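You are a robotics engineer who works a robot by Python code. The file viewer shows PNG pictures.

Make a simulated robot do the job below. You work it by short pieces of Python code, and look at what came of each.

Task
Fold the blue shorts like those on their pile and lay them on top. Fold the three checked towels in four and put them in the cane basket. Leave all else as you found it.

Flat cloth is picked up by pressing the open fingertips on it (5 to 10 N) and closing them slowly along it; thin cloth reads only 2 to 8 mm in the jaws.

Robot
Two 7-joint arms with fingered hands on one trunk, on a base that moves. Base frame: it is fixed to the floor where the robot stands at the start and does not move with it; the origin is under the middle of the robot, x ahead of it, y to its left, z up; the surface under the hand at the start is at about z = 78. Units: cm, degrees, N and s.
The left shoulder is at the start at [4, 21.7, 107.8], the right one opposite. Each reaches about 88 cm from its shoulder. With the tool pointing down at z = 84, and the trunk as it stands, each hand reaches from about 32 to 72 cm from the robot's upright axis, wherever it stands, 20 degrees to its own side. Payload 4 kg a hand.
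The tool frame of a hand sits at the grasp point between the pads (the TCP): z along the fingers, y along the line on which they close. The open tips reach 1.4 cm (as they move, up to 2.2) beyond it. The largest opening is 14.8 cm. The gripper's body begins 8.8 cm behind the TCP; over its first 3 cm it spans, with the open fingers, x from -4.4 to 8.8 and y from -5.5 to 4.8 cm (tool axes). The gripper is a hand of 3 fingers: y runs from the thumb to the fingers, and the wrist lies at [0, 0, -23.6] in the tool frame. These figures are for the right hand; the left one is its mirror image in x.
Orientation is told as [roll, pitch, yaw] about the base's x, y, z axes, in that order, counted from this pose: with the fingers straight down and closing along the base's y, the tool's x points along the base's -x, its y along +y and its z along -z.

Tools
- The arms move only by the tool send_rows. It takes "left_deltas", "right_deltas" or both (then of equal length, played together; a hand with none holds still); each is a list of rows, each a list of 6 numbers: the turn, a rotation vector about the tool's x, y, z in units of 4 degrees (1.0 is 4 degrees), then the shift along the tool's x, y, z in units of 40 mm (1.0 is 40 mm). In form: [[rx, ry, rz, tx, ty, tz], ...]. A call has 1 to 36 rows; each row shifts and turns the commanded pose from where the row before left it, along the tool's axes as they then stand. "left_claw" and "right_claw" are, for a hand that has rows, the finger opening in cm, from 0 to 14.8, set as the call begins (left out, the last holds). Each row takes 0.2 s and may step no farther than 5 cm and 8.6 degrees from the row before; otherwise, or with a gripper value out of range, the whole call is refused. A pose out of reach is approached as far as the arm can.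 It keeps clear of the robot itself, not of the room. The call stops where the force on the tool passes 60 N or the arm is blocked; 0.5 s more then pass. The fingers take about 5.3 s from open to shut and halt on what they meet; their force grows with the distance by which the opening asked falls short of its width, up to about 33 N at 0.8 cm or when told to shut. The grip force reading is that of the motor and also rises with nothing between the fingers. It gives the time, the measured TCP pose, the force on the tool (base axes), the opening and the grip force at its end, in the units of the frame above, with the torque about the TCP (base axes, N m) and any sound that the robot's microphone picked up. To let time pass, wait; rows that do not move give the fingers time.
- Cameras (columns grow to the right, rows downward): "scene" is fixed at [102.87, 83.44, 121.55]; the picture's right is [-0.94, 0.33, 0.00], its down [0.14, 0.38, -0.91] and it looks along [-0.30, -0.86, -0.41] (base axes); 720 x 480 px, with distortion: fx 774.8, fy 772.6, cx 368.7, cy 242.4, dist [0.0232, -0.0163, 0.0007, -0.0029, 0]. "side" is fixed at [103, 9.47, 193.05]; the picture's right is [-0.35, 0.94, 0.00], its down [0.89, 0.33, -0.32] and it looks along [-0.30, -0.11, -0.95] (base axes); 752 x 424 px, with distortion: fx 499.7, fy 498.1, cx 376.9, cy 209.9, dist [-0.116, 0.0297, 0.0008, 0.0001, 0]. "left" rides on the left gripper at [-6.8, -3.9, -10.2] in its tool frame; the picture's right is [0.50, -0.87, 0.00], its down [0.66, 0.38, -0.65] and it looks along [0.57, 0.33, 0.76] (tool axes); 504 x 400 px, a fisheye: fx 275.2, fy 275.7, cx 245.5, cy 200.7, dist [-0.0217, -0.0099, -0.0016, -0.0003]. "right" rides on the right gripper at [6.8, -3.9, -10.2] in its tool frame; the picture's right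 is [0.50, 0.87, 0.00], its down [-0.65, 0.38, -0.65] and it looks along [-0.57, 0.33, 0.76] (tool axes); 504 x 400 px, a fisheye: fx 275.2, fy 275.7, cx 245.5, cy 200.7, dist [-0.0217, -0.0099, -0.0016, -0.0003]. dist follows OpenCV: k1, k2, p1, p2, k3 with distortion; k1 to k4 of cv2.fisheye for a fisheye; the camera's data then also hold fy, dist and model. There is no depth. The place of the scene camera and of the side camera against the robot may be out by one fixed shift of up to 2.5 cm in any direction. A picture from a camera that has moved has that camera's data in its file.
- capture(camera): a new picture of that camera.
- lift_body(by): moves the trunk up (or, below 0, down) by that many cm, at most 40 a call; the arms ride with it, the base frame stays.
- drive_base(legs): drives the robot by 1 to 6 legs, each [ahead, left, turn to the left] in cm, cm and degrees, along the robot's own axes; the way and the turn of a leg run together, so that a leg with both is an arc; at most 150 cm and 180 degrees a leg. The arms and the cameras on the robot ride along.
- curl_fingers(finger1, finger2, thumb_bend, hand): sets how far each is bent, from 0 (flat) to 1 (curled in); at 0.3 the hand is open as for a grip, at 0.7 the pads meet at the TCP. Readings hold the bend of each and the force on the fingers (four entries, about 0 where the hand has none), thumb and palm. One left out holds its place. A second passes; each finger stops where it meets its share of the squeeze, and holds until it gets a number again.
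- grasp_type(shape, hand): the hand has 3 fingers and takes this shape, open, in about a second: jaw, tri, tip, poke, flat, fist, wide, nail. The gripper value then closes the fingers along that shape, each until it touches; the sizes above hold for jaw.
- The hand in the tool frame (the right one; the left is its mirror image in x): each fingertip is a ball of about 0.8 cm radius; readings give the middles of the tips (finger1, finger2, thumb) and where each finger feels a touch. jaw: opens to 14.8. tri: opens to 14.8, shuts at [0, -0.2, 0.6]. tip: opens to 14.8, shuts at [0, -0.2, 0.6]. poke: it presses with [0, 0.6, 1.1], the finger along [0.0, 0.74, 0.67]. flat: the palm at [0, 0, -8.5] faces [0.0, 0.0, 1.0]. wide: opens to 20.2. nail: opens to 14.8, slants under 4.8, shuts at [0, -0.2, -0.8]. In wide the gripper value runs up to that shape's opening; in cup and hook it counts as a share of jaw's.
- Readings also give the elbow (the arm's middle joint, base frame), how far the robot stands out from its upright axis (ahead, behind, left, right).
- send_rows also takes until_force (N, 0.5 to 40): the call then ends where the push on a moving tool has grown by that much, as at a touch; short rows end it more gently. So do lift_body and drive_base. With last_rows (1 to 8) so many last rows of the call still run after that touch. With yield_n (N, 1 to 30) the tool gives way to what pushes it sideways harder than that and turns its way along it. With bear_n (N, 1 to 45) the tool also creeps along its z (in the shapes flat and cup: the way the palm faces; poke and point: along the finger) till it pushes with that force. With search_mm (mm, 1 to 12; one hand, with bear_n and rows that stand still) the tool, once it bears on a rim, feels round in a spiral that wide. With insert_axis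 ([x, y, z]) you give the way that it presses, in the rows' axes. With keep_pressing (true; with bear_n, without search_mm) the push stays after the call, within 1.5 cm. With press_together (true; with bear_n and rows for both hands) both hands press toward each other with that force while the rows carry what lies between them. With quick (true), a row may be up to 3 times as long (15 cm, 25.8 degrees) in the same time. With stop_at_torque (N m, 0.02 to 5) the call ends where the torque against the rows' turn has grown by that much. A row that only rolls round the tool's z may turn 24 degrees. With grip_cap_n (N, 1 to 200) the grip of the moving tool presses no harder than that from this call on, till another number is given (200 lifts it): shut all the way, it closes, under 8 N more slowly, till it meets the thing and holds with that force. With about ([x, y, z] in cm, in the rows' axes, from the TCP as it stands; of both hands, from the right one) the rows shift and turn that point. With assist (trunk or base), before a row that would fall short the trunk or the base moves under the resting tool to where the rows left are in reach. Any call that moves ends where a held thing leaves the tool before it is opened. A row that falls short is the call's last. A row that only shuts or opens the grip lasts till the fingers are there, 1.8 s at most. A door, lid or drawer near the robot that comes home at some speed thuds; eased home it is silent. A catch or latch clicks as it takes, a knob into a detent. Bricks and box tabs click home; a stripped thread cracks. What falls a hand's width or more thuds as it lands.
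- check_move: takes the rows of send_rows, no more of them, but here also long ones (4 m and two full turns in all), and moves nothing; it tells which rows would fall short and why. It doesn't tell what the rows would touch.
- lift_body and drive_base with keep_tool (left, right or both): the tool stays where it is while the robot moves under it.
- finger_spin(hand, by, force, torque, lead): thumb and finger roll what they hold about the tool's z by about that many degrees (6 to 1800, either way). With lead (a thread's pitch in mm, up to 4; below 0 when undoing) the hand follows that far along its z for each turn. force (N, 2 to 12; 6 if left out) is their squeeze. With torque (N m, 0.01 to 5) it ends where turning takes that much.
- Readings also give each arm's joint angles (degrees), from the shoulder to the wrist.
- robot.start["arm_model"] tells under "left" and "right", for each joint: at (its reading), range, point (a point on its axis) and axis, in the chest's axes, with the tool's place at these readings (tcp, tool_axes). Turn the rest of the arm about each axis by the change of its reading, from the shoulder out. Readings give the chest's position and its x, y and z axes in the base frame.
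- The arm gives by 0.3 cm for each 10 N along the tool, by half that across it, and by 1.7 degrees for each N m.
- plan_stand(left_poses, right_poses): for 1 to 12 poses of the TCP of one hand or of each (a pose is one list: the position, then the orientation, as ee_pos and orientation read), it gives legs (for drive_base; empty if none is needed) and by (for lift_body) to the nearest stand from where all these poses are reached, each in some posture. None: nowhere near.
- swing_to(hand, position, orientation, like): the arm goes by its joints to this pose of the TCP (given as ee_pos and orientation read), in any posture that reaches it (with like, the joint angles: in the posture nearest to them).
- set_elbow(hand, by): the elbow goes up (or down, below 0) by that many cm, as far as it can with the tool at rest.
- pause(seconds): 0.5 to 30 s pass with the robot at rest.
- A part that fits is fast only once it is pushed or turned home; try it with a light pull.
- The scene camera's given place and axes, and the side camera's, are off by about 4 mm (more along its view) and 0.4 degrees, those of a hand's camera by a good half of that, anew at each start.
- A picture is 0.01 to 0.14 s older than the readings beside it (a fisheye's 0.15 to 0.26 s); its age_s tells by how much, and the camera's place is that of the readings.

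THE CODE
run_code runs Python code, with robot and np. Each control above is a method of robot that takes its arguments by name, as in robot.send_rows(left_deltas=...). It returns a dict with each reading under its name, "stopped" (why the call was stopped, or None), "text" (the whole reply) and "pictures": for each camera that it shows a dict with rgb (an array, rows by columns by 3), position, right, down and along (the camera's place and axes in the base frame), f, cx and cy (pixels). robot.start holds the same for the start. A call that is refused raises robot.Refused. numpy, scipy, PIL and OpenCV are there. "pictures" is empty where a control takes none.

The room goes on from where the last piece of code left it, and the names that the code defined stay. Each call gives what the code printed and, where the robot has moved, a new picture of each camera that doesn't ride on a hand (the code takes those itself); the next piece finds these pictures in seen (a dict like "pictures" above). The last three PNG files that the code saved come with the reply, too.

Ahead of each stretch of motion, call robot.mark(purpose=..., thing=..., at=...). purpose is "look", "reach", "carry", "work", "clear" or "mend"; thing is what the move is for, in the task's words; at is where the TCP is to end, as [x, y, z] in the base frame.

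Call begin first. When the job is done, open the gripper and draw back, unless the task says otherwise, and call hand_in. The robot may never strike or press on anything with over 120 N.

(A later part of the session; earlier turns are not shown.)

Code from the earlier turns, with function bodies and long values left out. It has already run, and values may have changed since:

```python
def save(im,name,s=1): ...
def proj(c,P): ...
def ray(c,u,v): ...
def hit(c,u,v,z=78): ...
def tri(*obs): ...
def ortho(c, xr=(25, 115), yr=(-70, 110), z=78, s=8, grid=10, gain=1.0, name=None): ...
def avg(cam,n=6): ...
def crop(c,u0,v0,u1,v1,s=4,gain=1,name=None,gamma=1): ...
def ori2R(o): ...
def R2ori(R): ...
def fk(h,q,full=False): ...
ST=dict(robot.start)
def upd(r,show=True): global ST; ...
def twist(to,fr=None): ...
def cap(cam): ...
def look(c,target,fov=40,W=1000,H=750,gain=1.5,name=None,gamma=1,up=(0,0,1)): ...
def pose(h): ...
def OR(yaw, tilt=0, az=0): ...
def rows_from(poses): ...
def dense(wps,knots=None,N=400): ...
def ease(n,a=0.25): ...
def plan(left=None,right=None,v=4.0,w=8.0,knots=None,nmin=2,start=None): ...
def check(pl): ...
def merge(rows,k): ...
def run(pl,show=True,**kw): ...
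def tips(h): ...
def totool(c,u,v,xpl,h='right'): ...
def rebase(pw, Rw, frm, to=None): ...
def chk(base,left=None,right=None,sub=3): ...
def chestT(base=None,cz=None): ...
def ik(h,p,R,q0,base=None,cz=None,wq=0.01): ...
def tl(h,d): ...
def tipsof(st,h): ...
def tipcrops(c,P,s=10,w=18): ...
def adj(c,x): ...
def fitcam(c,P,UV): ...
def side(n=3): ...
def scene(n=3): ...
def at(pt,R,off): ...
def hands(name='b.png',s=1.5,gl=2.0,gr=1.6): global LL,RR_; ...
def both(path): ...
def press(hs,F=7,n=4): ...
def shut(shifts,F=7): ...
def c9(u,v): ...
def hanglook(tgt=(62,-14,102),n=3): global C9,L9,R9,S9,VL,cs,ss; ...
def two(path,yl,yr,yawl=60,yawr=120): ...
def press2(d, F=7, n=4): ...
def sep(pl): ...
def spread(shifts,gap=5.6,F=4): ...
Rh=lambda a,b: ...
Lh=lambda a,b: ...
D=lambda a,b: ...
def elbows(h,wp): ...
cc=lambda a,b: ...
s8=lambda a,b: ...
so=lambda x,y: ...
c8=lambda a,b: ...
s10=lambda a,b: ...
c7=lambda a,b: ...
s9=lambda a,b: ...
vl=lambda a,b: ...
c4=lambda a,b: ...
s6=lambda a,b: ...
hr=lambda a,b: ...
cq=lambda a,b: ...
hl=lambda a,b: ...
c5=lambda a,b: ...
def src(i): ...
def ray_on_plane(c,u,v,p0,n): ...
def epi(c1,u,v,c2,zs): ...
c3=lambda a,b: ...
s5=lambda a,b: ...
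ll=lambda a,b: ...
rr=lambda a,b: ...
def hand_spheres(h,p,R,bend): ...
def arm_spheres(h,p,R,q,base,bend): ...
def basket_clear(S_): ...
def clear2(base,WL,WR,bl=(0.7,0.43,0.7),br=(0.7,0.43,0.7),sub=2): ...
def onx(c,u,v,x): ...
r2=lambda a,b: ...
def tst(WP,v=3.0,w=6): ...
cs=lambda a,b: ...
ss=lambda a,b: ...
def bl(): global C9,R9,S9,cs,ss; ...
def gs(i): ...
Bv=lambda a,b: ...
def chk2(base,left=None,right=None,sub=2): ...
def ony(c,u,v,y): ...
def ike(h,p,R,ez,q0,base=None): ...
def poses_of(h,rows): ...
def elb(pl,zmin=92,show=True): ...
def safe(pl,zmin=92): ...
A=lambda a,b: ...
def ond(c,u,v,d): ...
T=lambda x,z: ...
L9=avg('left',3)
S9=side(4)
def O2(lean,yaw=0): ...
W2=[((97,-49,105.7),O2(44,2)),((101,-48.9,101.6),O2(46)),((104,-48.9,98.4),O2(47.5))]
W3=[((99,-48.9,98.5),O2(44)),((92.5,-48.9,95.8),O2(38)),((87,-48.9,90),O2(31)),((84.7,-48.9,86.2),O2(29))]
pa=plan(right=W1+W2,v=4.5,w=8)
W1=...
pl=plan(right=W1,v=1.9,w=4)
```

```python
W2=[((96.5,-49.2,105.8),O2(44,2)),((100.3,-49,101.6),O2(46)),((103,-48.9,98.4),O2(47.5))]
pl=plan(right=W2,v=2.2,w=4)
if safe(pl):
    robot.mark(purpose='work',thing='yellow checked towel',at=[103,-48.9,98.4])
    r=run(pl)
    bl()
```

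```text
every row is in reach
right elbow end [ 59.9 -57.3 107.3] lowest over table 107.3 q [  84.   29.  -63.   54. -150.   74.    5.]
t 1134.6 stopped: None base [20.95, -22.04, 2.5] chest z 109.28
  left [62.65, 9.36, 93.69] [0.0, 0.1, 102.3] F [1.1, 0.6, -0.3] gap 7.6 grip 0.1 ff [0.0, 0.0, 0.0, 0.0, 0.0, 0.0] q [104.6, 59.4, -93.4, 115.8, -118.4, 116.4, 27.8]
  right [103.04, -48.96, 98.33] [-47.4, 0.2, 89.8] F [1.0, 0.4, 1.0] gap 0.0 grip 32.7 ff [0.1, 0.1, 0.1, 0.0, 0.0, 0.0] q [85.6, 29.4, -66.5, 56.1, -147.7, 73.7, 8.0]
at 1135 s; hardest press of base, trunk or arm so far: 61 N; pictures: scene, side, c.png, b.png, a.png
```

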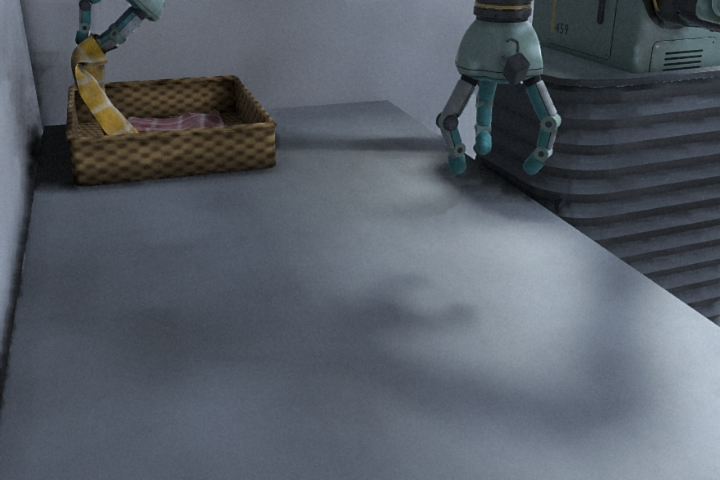

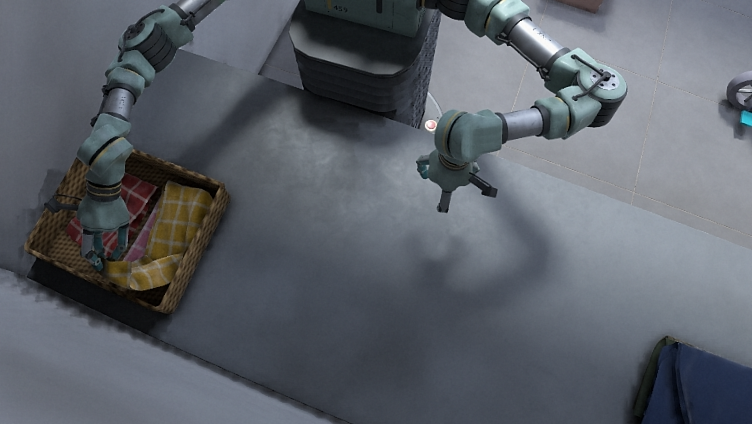

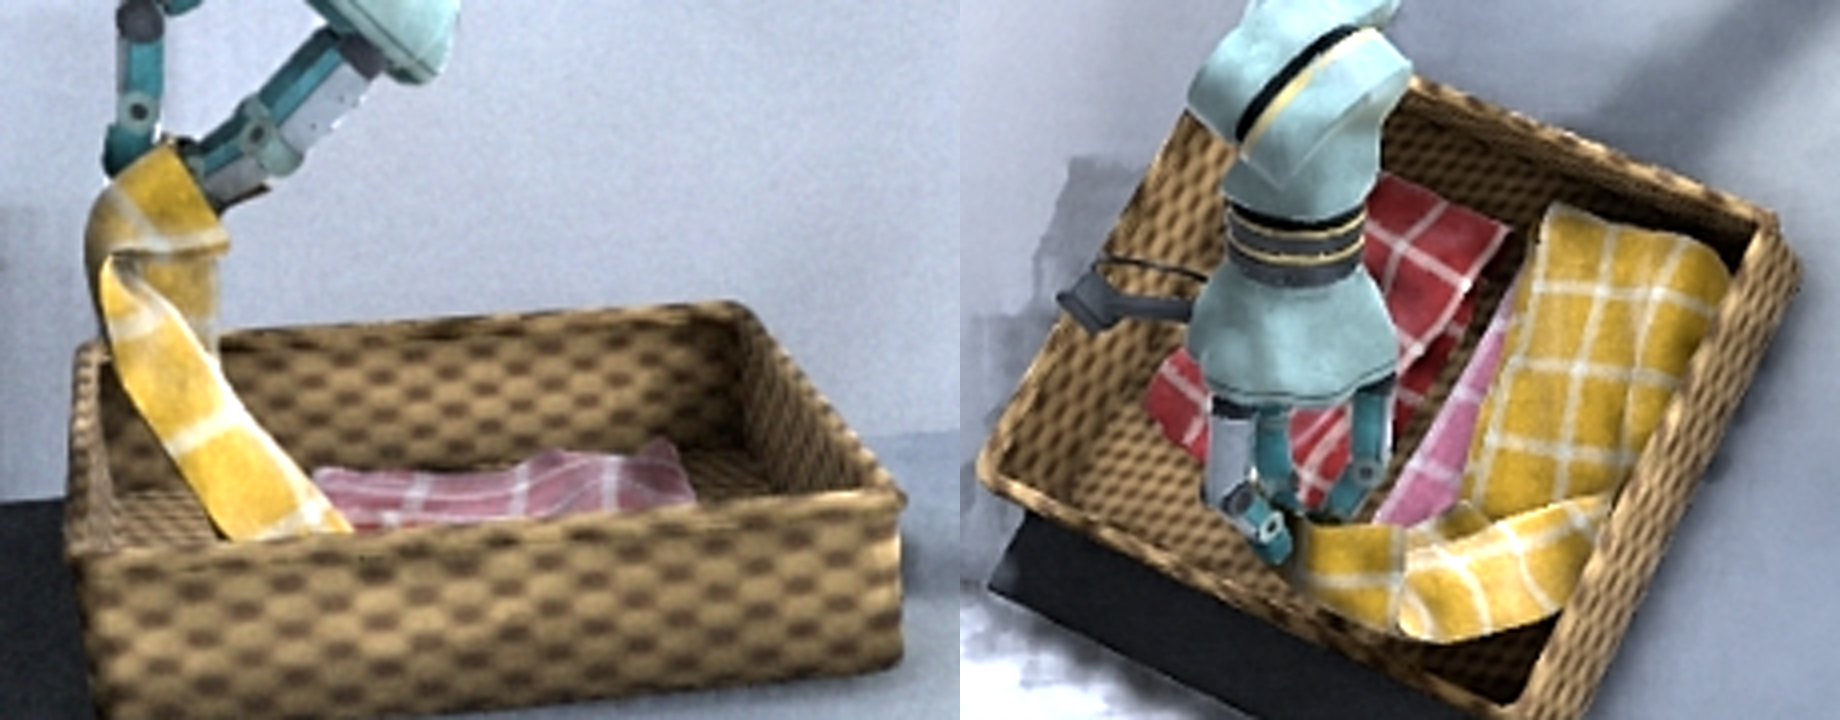

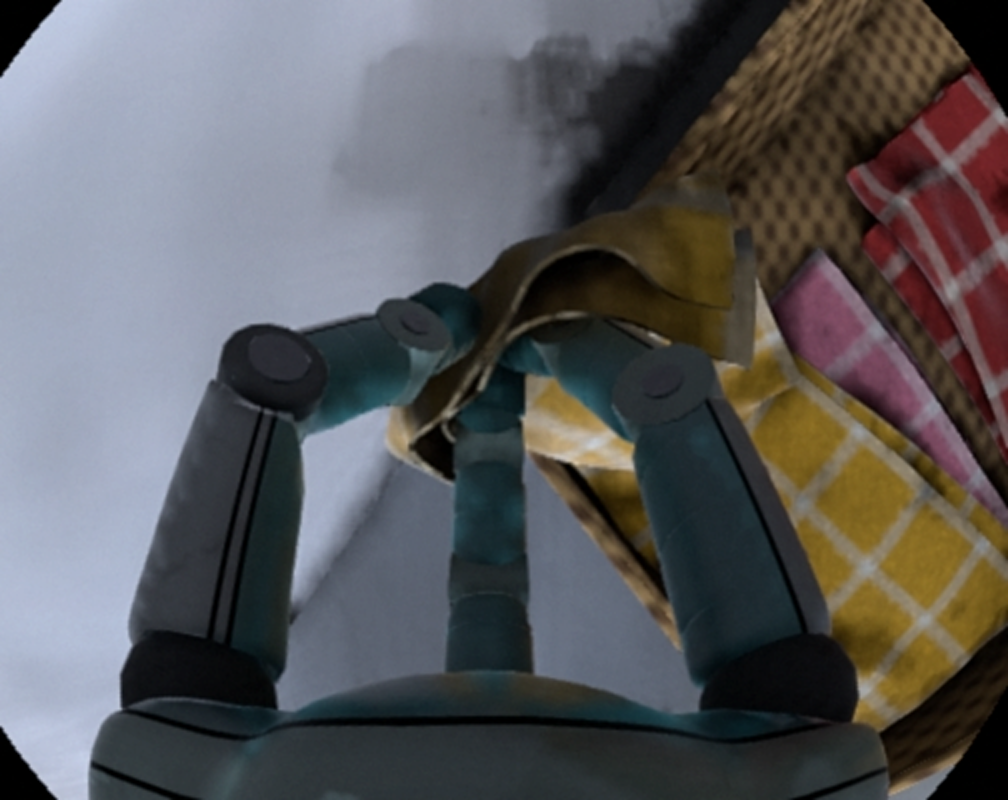

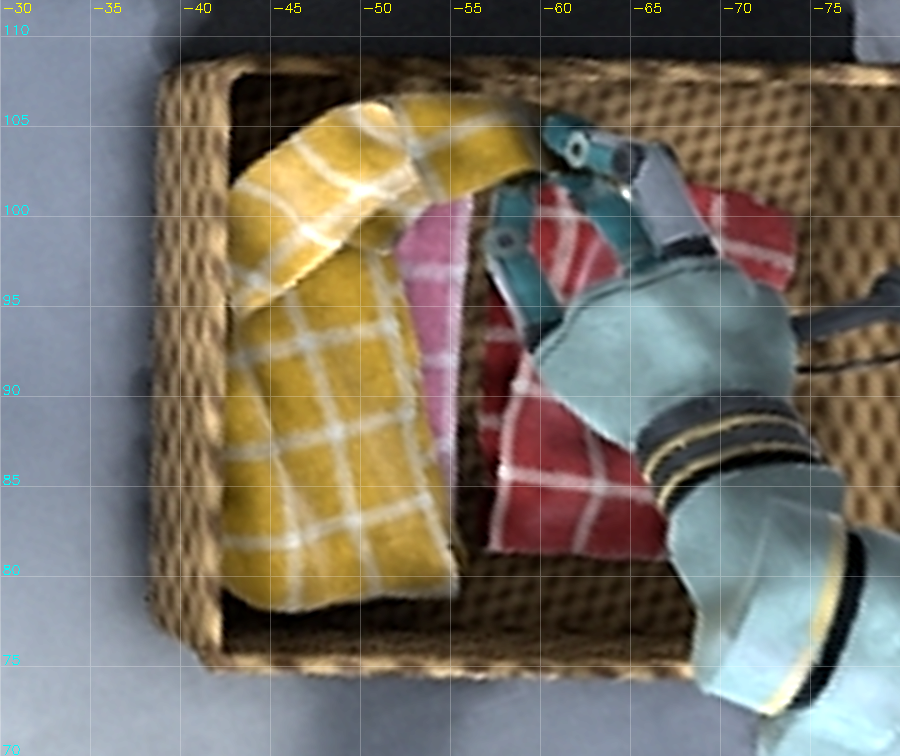

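```python
W=[((97,-49.2,106),O2(44,1)),((89.5,-50,115.8),O2(39,1)),((84,-51.2,122),O2(36,0)),((81.3,-51.8,125.2),O2(35,0))]
pl=plan(right=W,v=2.6,w=4)
if safe(pl):
    robot.mark(purpose='mend',thing='yellow checked towel',at=[81.3,-51.8,125.2])
    r=run(pl)
    bl()
```

```text
every row is in reach
right elbow end [ 50.6 -64.6 126.6] lowest over table 108.2 q [ 125.   42.  -80.   74. -138.  125.  -10.]
t 1141.6 stopped: None base [20.96, -22.04, 2.5] chest z 109.28
  left [62.67, 9.37, 93.68] [0.0, 0.1, 102.3] F [1.1, 0.6, 0.0] gap 7.6 grip 0.0 ff [0.0, 0.1, 0.0, 0.0, 0.1, 0.0] q [104.6, 59.4, -93.4, 115.7, -118.4, 116.4, 27.8]
  right [81.18, -51.87, 125.24] [-35.0, 0.1, 89.9] F [1.1, 0.1, 0.2] gap 0.0 grip 32.9 ff [0.0, 0.0, 0.1, 0.0, 0.1, 0.0] q [126.1, 41.8, -80.9, 75.1, -136.8, 124.9, -8.9]
at 1142 s; hardest press of base, trunk or arm so far: 61 N; pictures: scene, side, c.png, b.png, a.png
```

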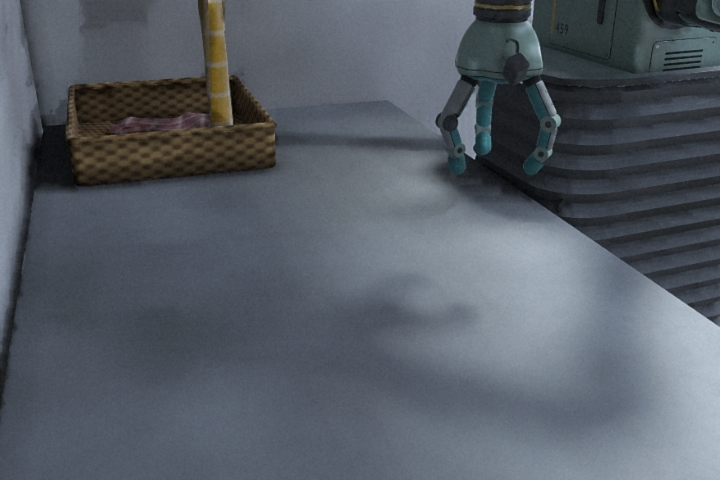

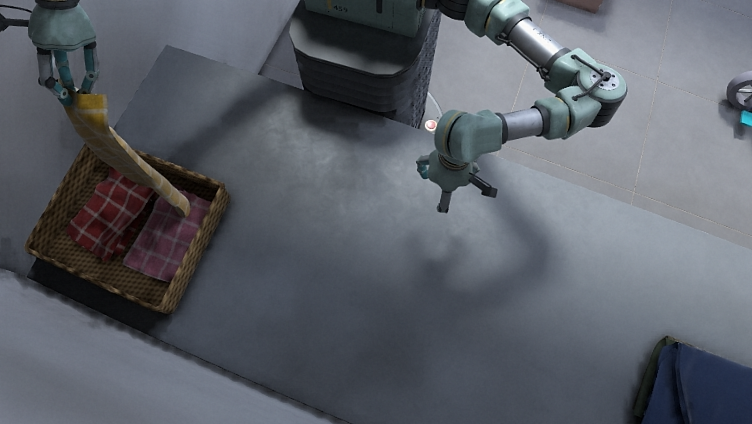

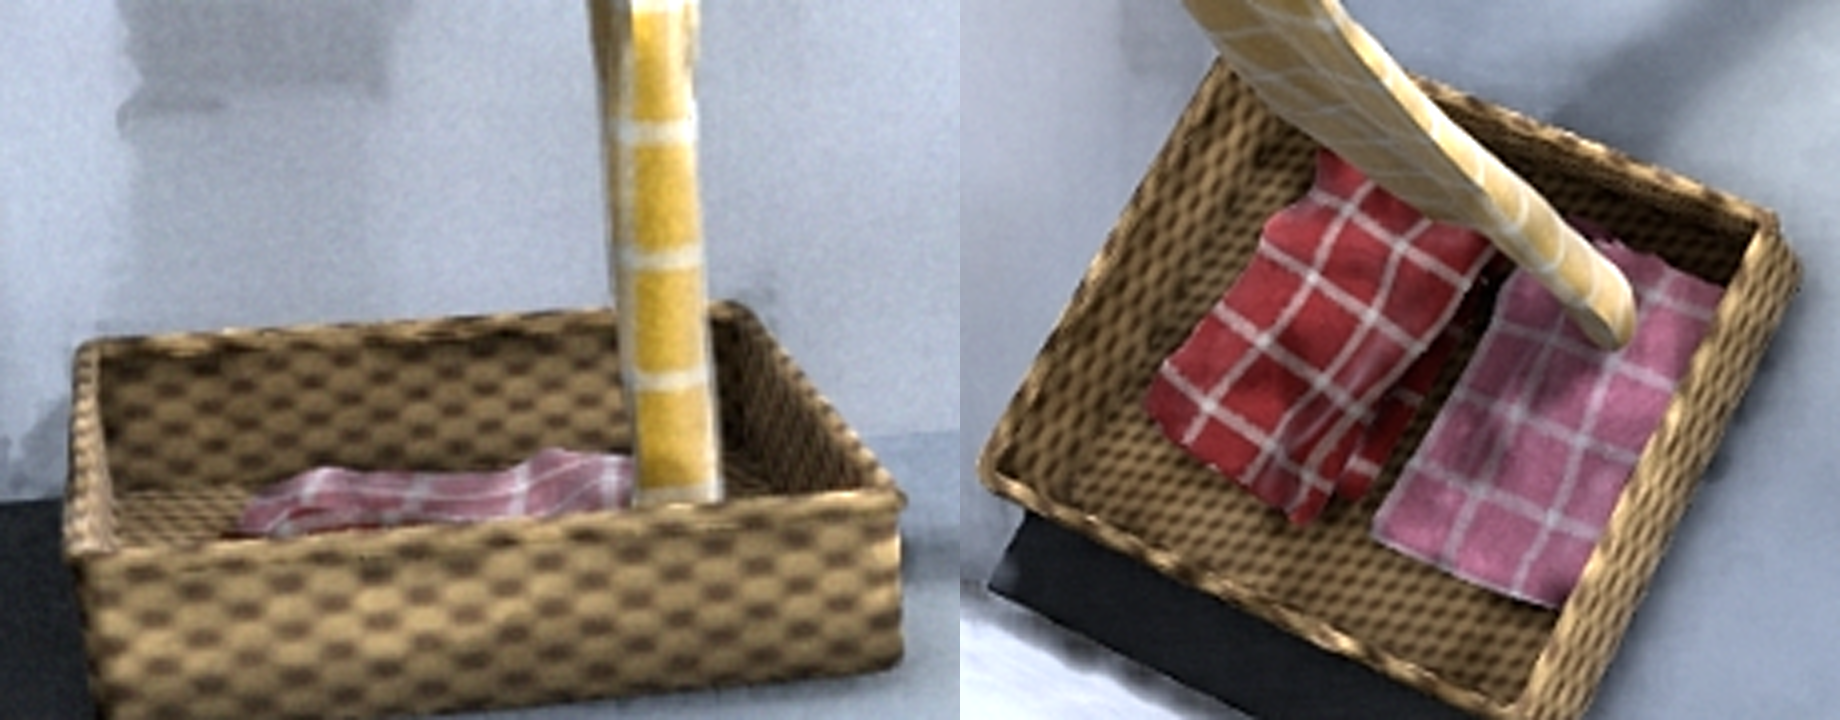

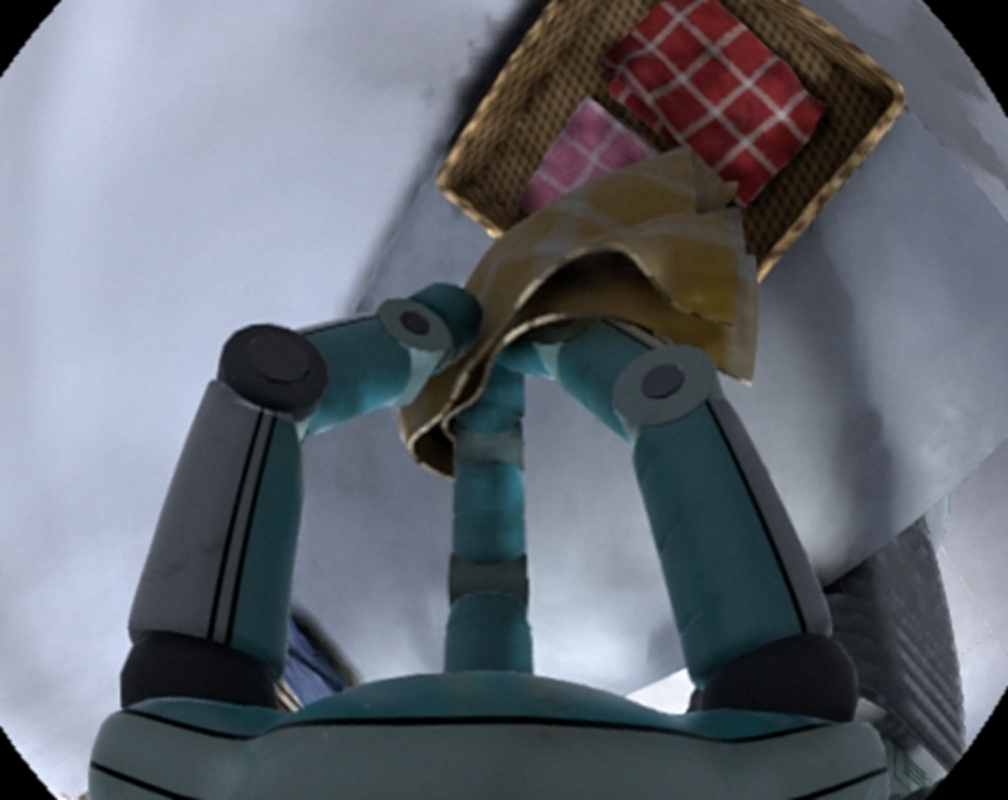

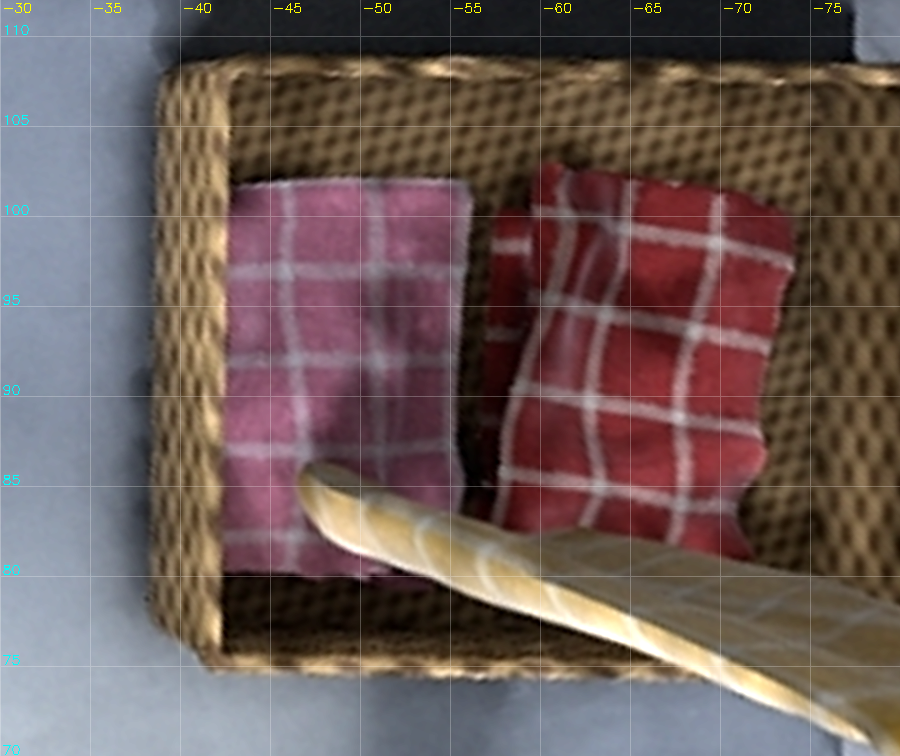

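```python
W=[((80.2,-51.0,124),O2(34.5)),((79.5,-50.7,122.5),O2(34)),((83.5,-50.5,120.4),O2(35)),((90,-50.2,115.2),O2(39)),((97.3,-49.9,105.8),O2(44)),((101,-49.7,101.6),O2(46)),((103.6,-49.6,98.4),O2(47.5))]
pl=plan(right=W,v=1.9,w=4,knots=[0,2.5,5.5,10.5,19,31,36.6,40.8])
print(len(pl['right_deltas']))
if safe(pl):
    robot.mark(purpose='work',thing='yellow checked towel',at=[103.6,-49.6,98.4])
    r=run(pl)
    bl()
```

```text
29
every row is in reach
right elbow end [ 60.  -57.2 108.4] lowest over table 108.4 q [  86.   29.  -67.   51. -144.   71.    6.]
t 1151.0 stopped: None base [20.95, -22.04, 2.5] chest z 109.36
  left [62.66, 9.37, 93.69] [0.0, 0.1, 102.3] F [1.1, 1.0, 0.0] gap 7.6 grip 0.0 ff [0.0, 0.0, 0.0, 0.0, 0.0, 0.0] q [104.5, 59.5, -93.4, 115.9, -118.4, 116.3, 27.9]
  right [103.69, -49.48, 98.46] [-47.4, -0.1, 90.1] F [1.3, 0.2, 1.3] gap 0.0 grip 33.0 ff [0.0, 0.0, 0.0, 0.0, 0.0, 0.0] q [86.2, 28.6, -66.5, 52.6, -145.5, 71.9, 5.9]
at 1152 s; hardest press of base, trunk or arm so far: 61 N; pictures: scene, side, c.png, b.png, a.png
```

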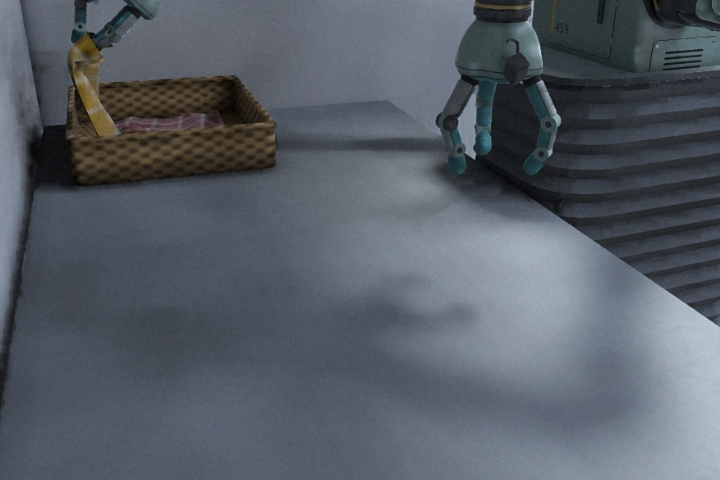

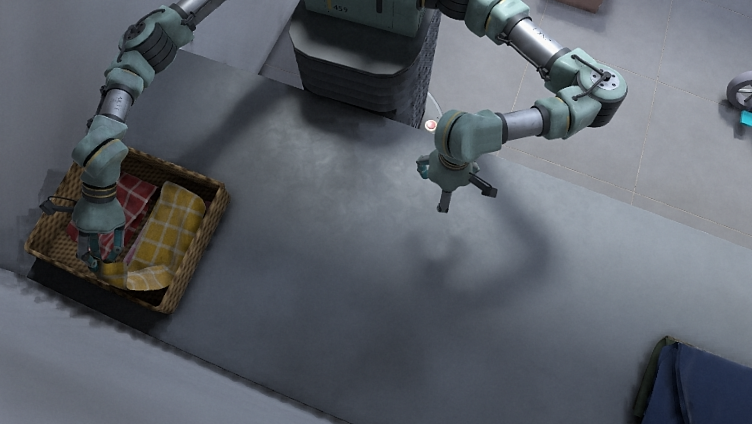

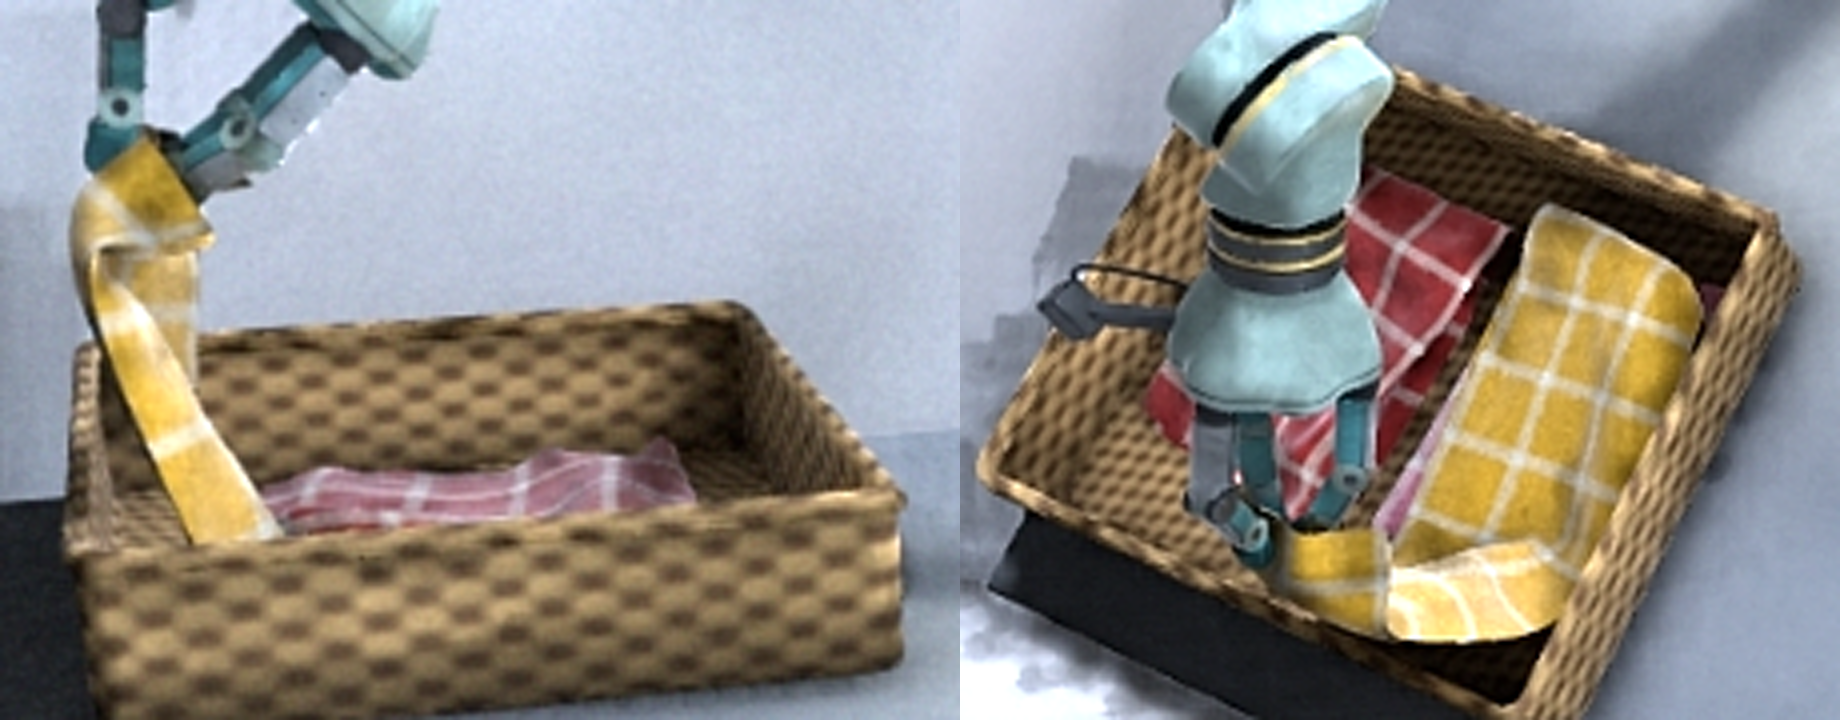

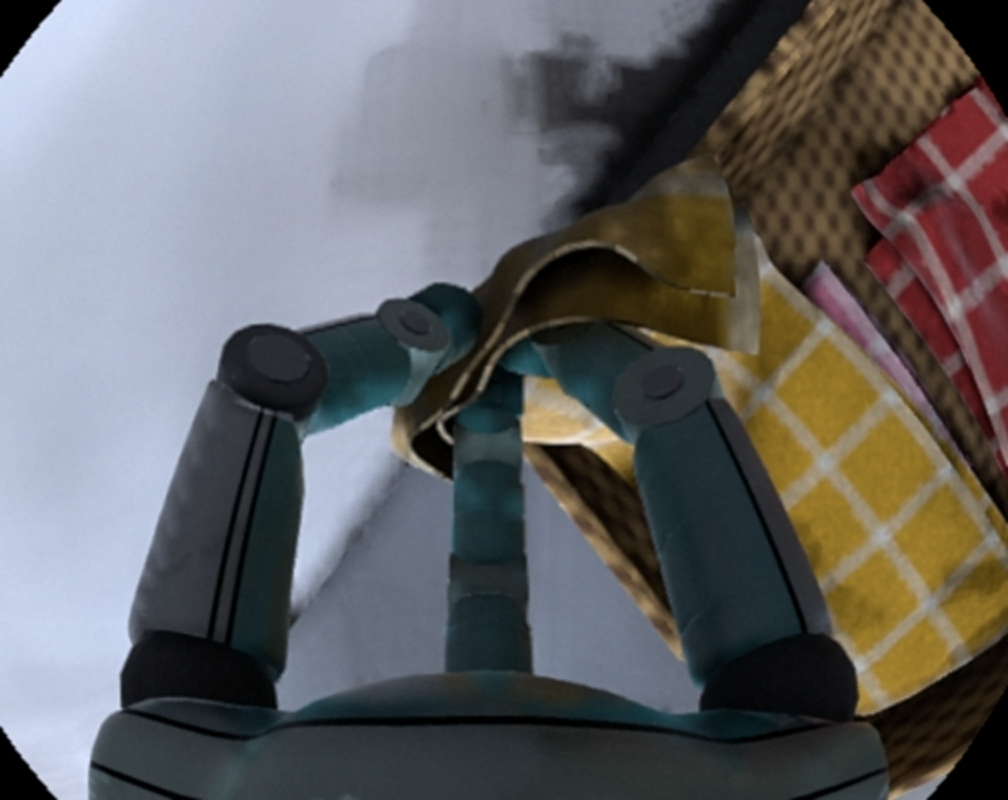

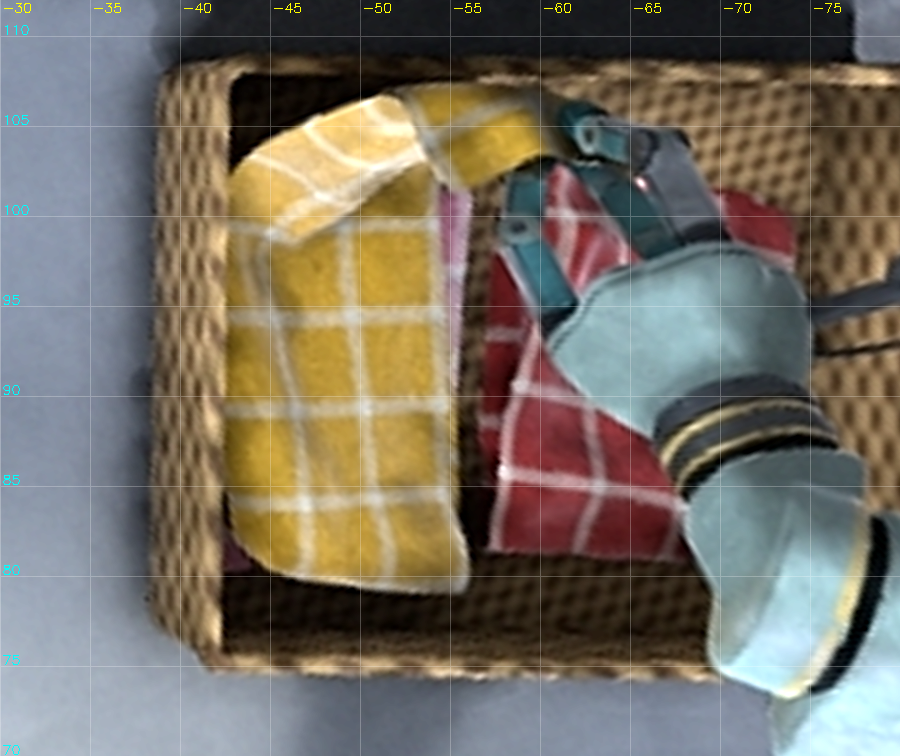

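```python
W=[((98.6,-49.0,98.6),O2(44)),((92,-48.8,95.9),O2(38)),((86.6,-48.9,90.2),O2(31))]
pl=plan(right=W,v=1.9,w=4)
if safe(pl):
    robot.mark(purpose='work',thing='yellow checked towel',at=[86.6,-48.9,90.2])
    r=run(pl)
    bl()
```

```text
every row is in reach
right elbow end [ 53.8 -67.2 105.9] lowest over table 105.9 q [  81.   47.  -74.   94. -147.   94.   20.]
t 1157.5 stopped: None base [20.96, -22.04, 2.5] chest z 109.28
  left [62.67, 9.37, 93.68] [0.0, 0.1, 102.3] F [1.0, 0.2, -0.2] gap 7.6 grip 0.1 ff [0.0, 0.0, 0.0, 0.0, 0.0, 0.0] q [104.6, 59.4, -93.4, 115.8, -118.4, 116.4, 27.8]
  right [86.6, -48.87, 90.12] [-31.3, 0.0, 90.0] F [0.8, -0.3, 0.5] gap 0.0 grip 33.3 ff [0.1, 0.0, 0.0, 0.1, 0.0, 0.0] q [79.9, 46.9, -72.1, 95.1, -148.4, 95.7, 19.6]
at 1158 s; hardest press of base, trunk or arm so far: 61 N; pictures: scene, side, c.png, b.png, a.png
```

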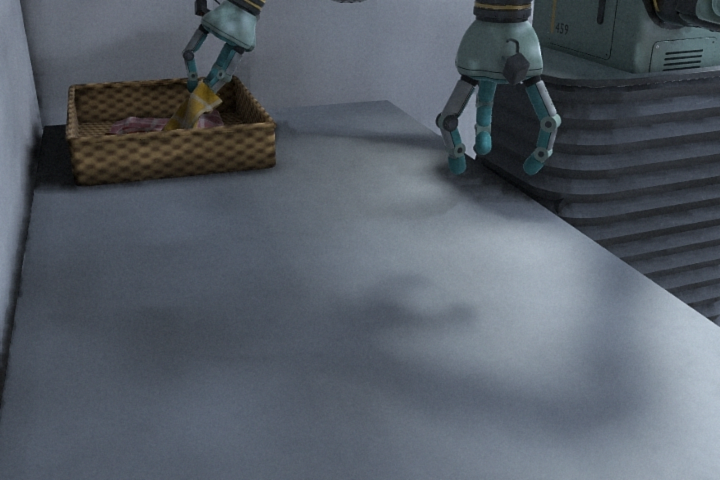

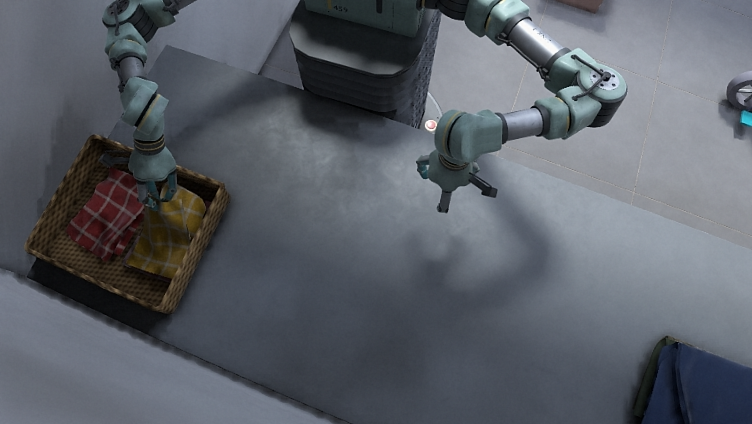

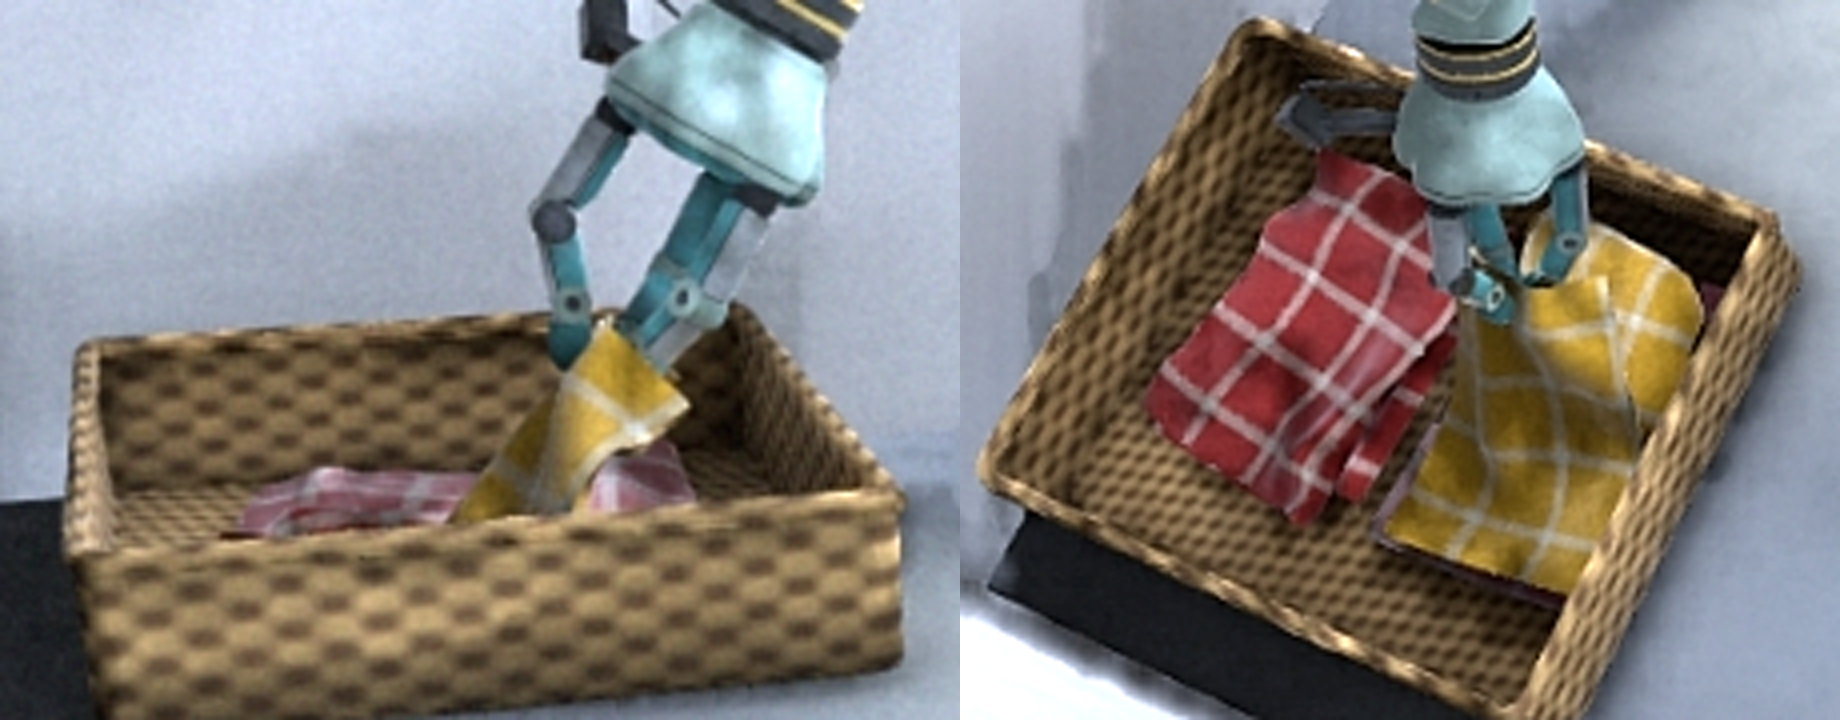

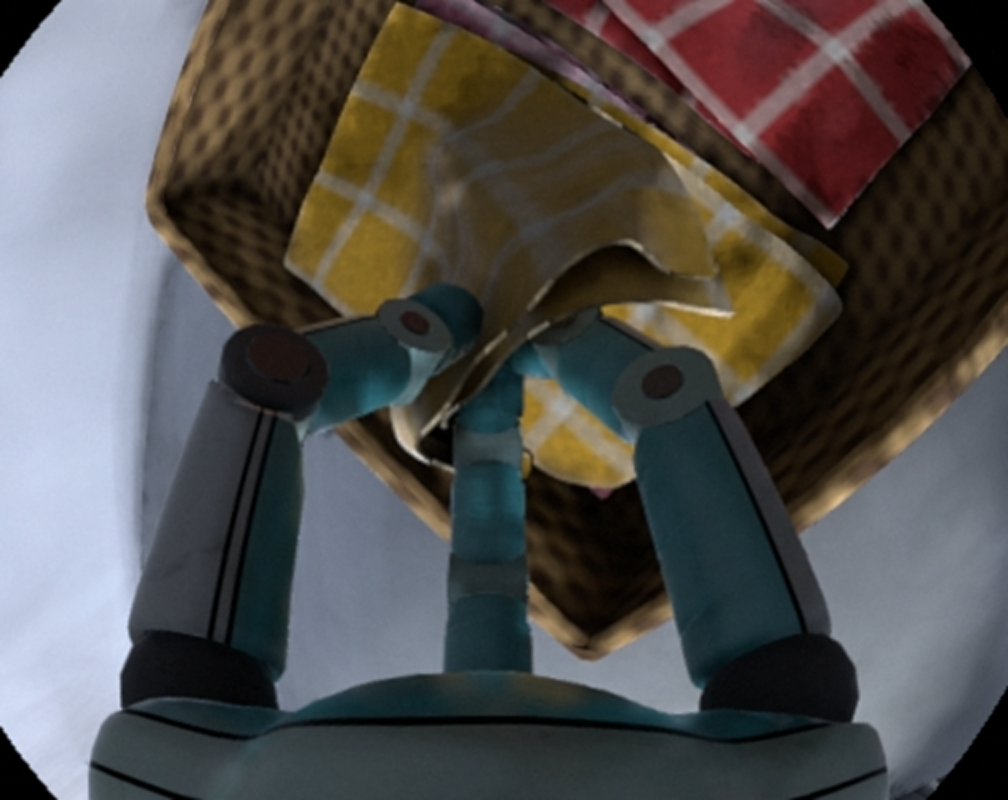

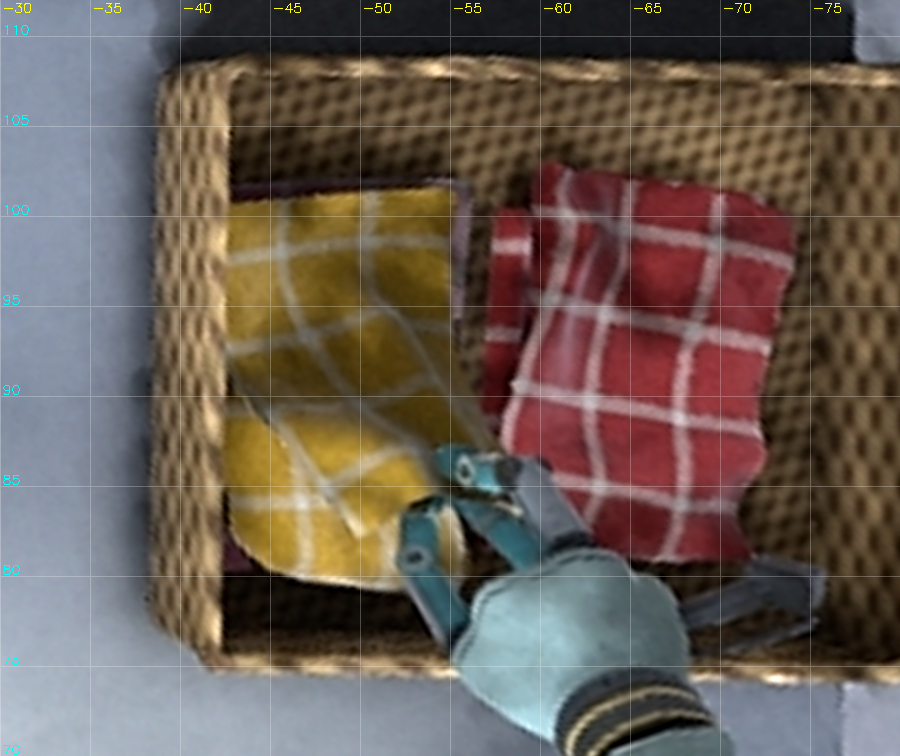

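```python
for p,l in [((83.7,-48.9,84.8),29),((83.3,-48.7,86.2),29),((83.3,-48.7,86.2),34),((83.4,-48.7,85.8),31),((83,-48.7,86.2),32),((82,-48.7,88.6),30),((80.2,-48.7,94),30)]:
    print(p,l,[round(basket_clear(hand_spheres('right',np.array(p,float),O2(l),b)),2) for b in [(0.7,0.7,0.7),(0.68,0.68,0.5)]])
print(tips('right'))
print({k:v for k,v in ST.items() if 'right' in k and ('bend' in k or 'curl' in k)})
```

```text
(83.7, -48.9, 84.8) 29 [np.float64(1.23), np.float64(1.15)]
(83.3, -48.7, 86.2) 29 [np.float64(1.96), np.float64(1.89)]
(83.3, -48.7, 86.2) 34 [np.float64(1.5), np.float64(1.43)]
(83.4, -48.7, 85.8) 31 [np.float64(1.5), np.float64(1.43)]
(83, -48.7, 86.2) 32 [np.float64(1.55), np.float64(1.48)]
(82, -48.7, 88.6) 30 [np.float64(2.77), np.float64(2.65)]
(80.2, -48.7, 94) 30 [np.float64(6.31), np.float64(6.17)]
[[ 86.69 -49.22  89.25]
 [ 86.7  -48.32  89.35]
 [ 87.96 -48.92  90.14]]
{'right_bend': [0.7, 0.7, 0.7]}
at 1158 s; hardest press of base, trunk or arm so far: 61 N; pictures: none, as the robot has not moved
```

```python
pl=plan(right=[((83.4,-48.7,86.1),O2(31))],v=1.4,w=4)
if safe(pl):
    robot.mark(purpose='carry',thing='yellow checked towel',at=[83.4,-48.7,86.1])
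    r=run(pl,until_force=8)
    bl()
```

```text
every row is in reach
right elbow end [ 52.  -68.7 103.2] lowest over table 103.2 q [  74.   50.  -72.  102. -151.   93.   25.]
t 1163.3 stopped: None base [20.95, -22.04, 2.5] chest z 109.28
  left [62.67, 9.37, 93.68] [0.0, 0.1, 102.3] F [1.1, 0.3, 0.4] gap 7.6 grip 0.0 ff [0.0, 0.0, 0.0, 0.0, 0.0, 0.1] q [104.6, 59.4, -93.4, 115.8, -118.4, 116.4, 27.8]
  right [83.4, -48.71, 86.07] [-30.8, -0.1, 90.0] F [1.1, 0.1, 0.6] gap 0.0 grip 33.3 ff [0.1, 0.0, 0.0, 0.0, 0.0, 0.0] q [74.5, 50.0, -72.4, 102.8, -151.4, 94.0, 25.5]
at 1164 s; hardest press of base, trunk or arm so far: 61 N; pictures: scene, side, c.png, b.png, a.png
```

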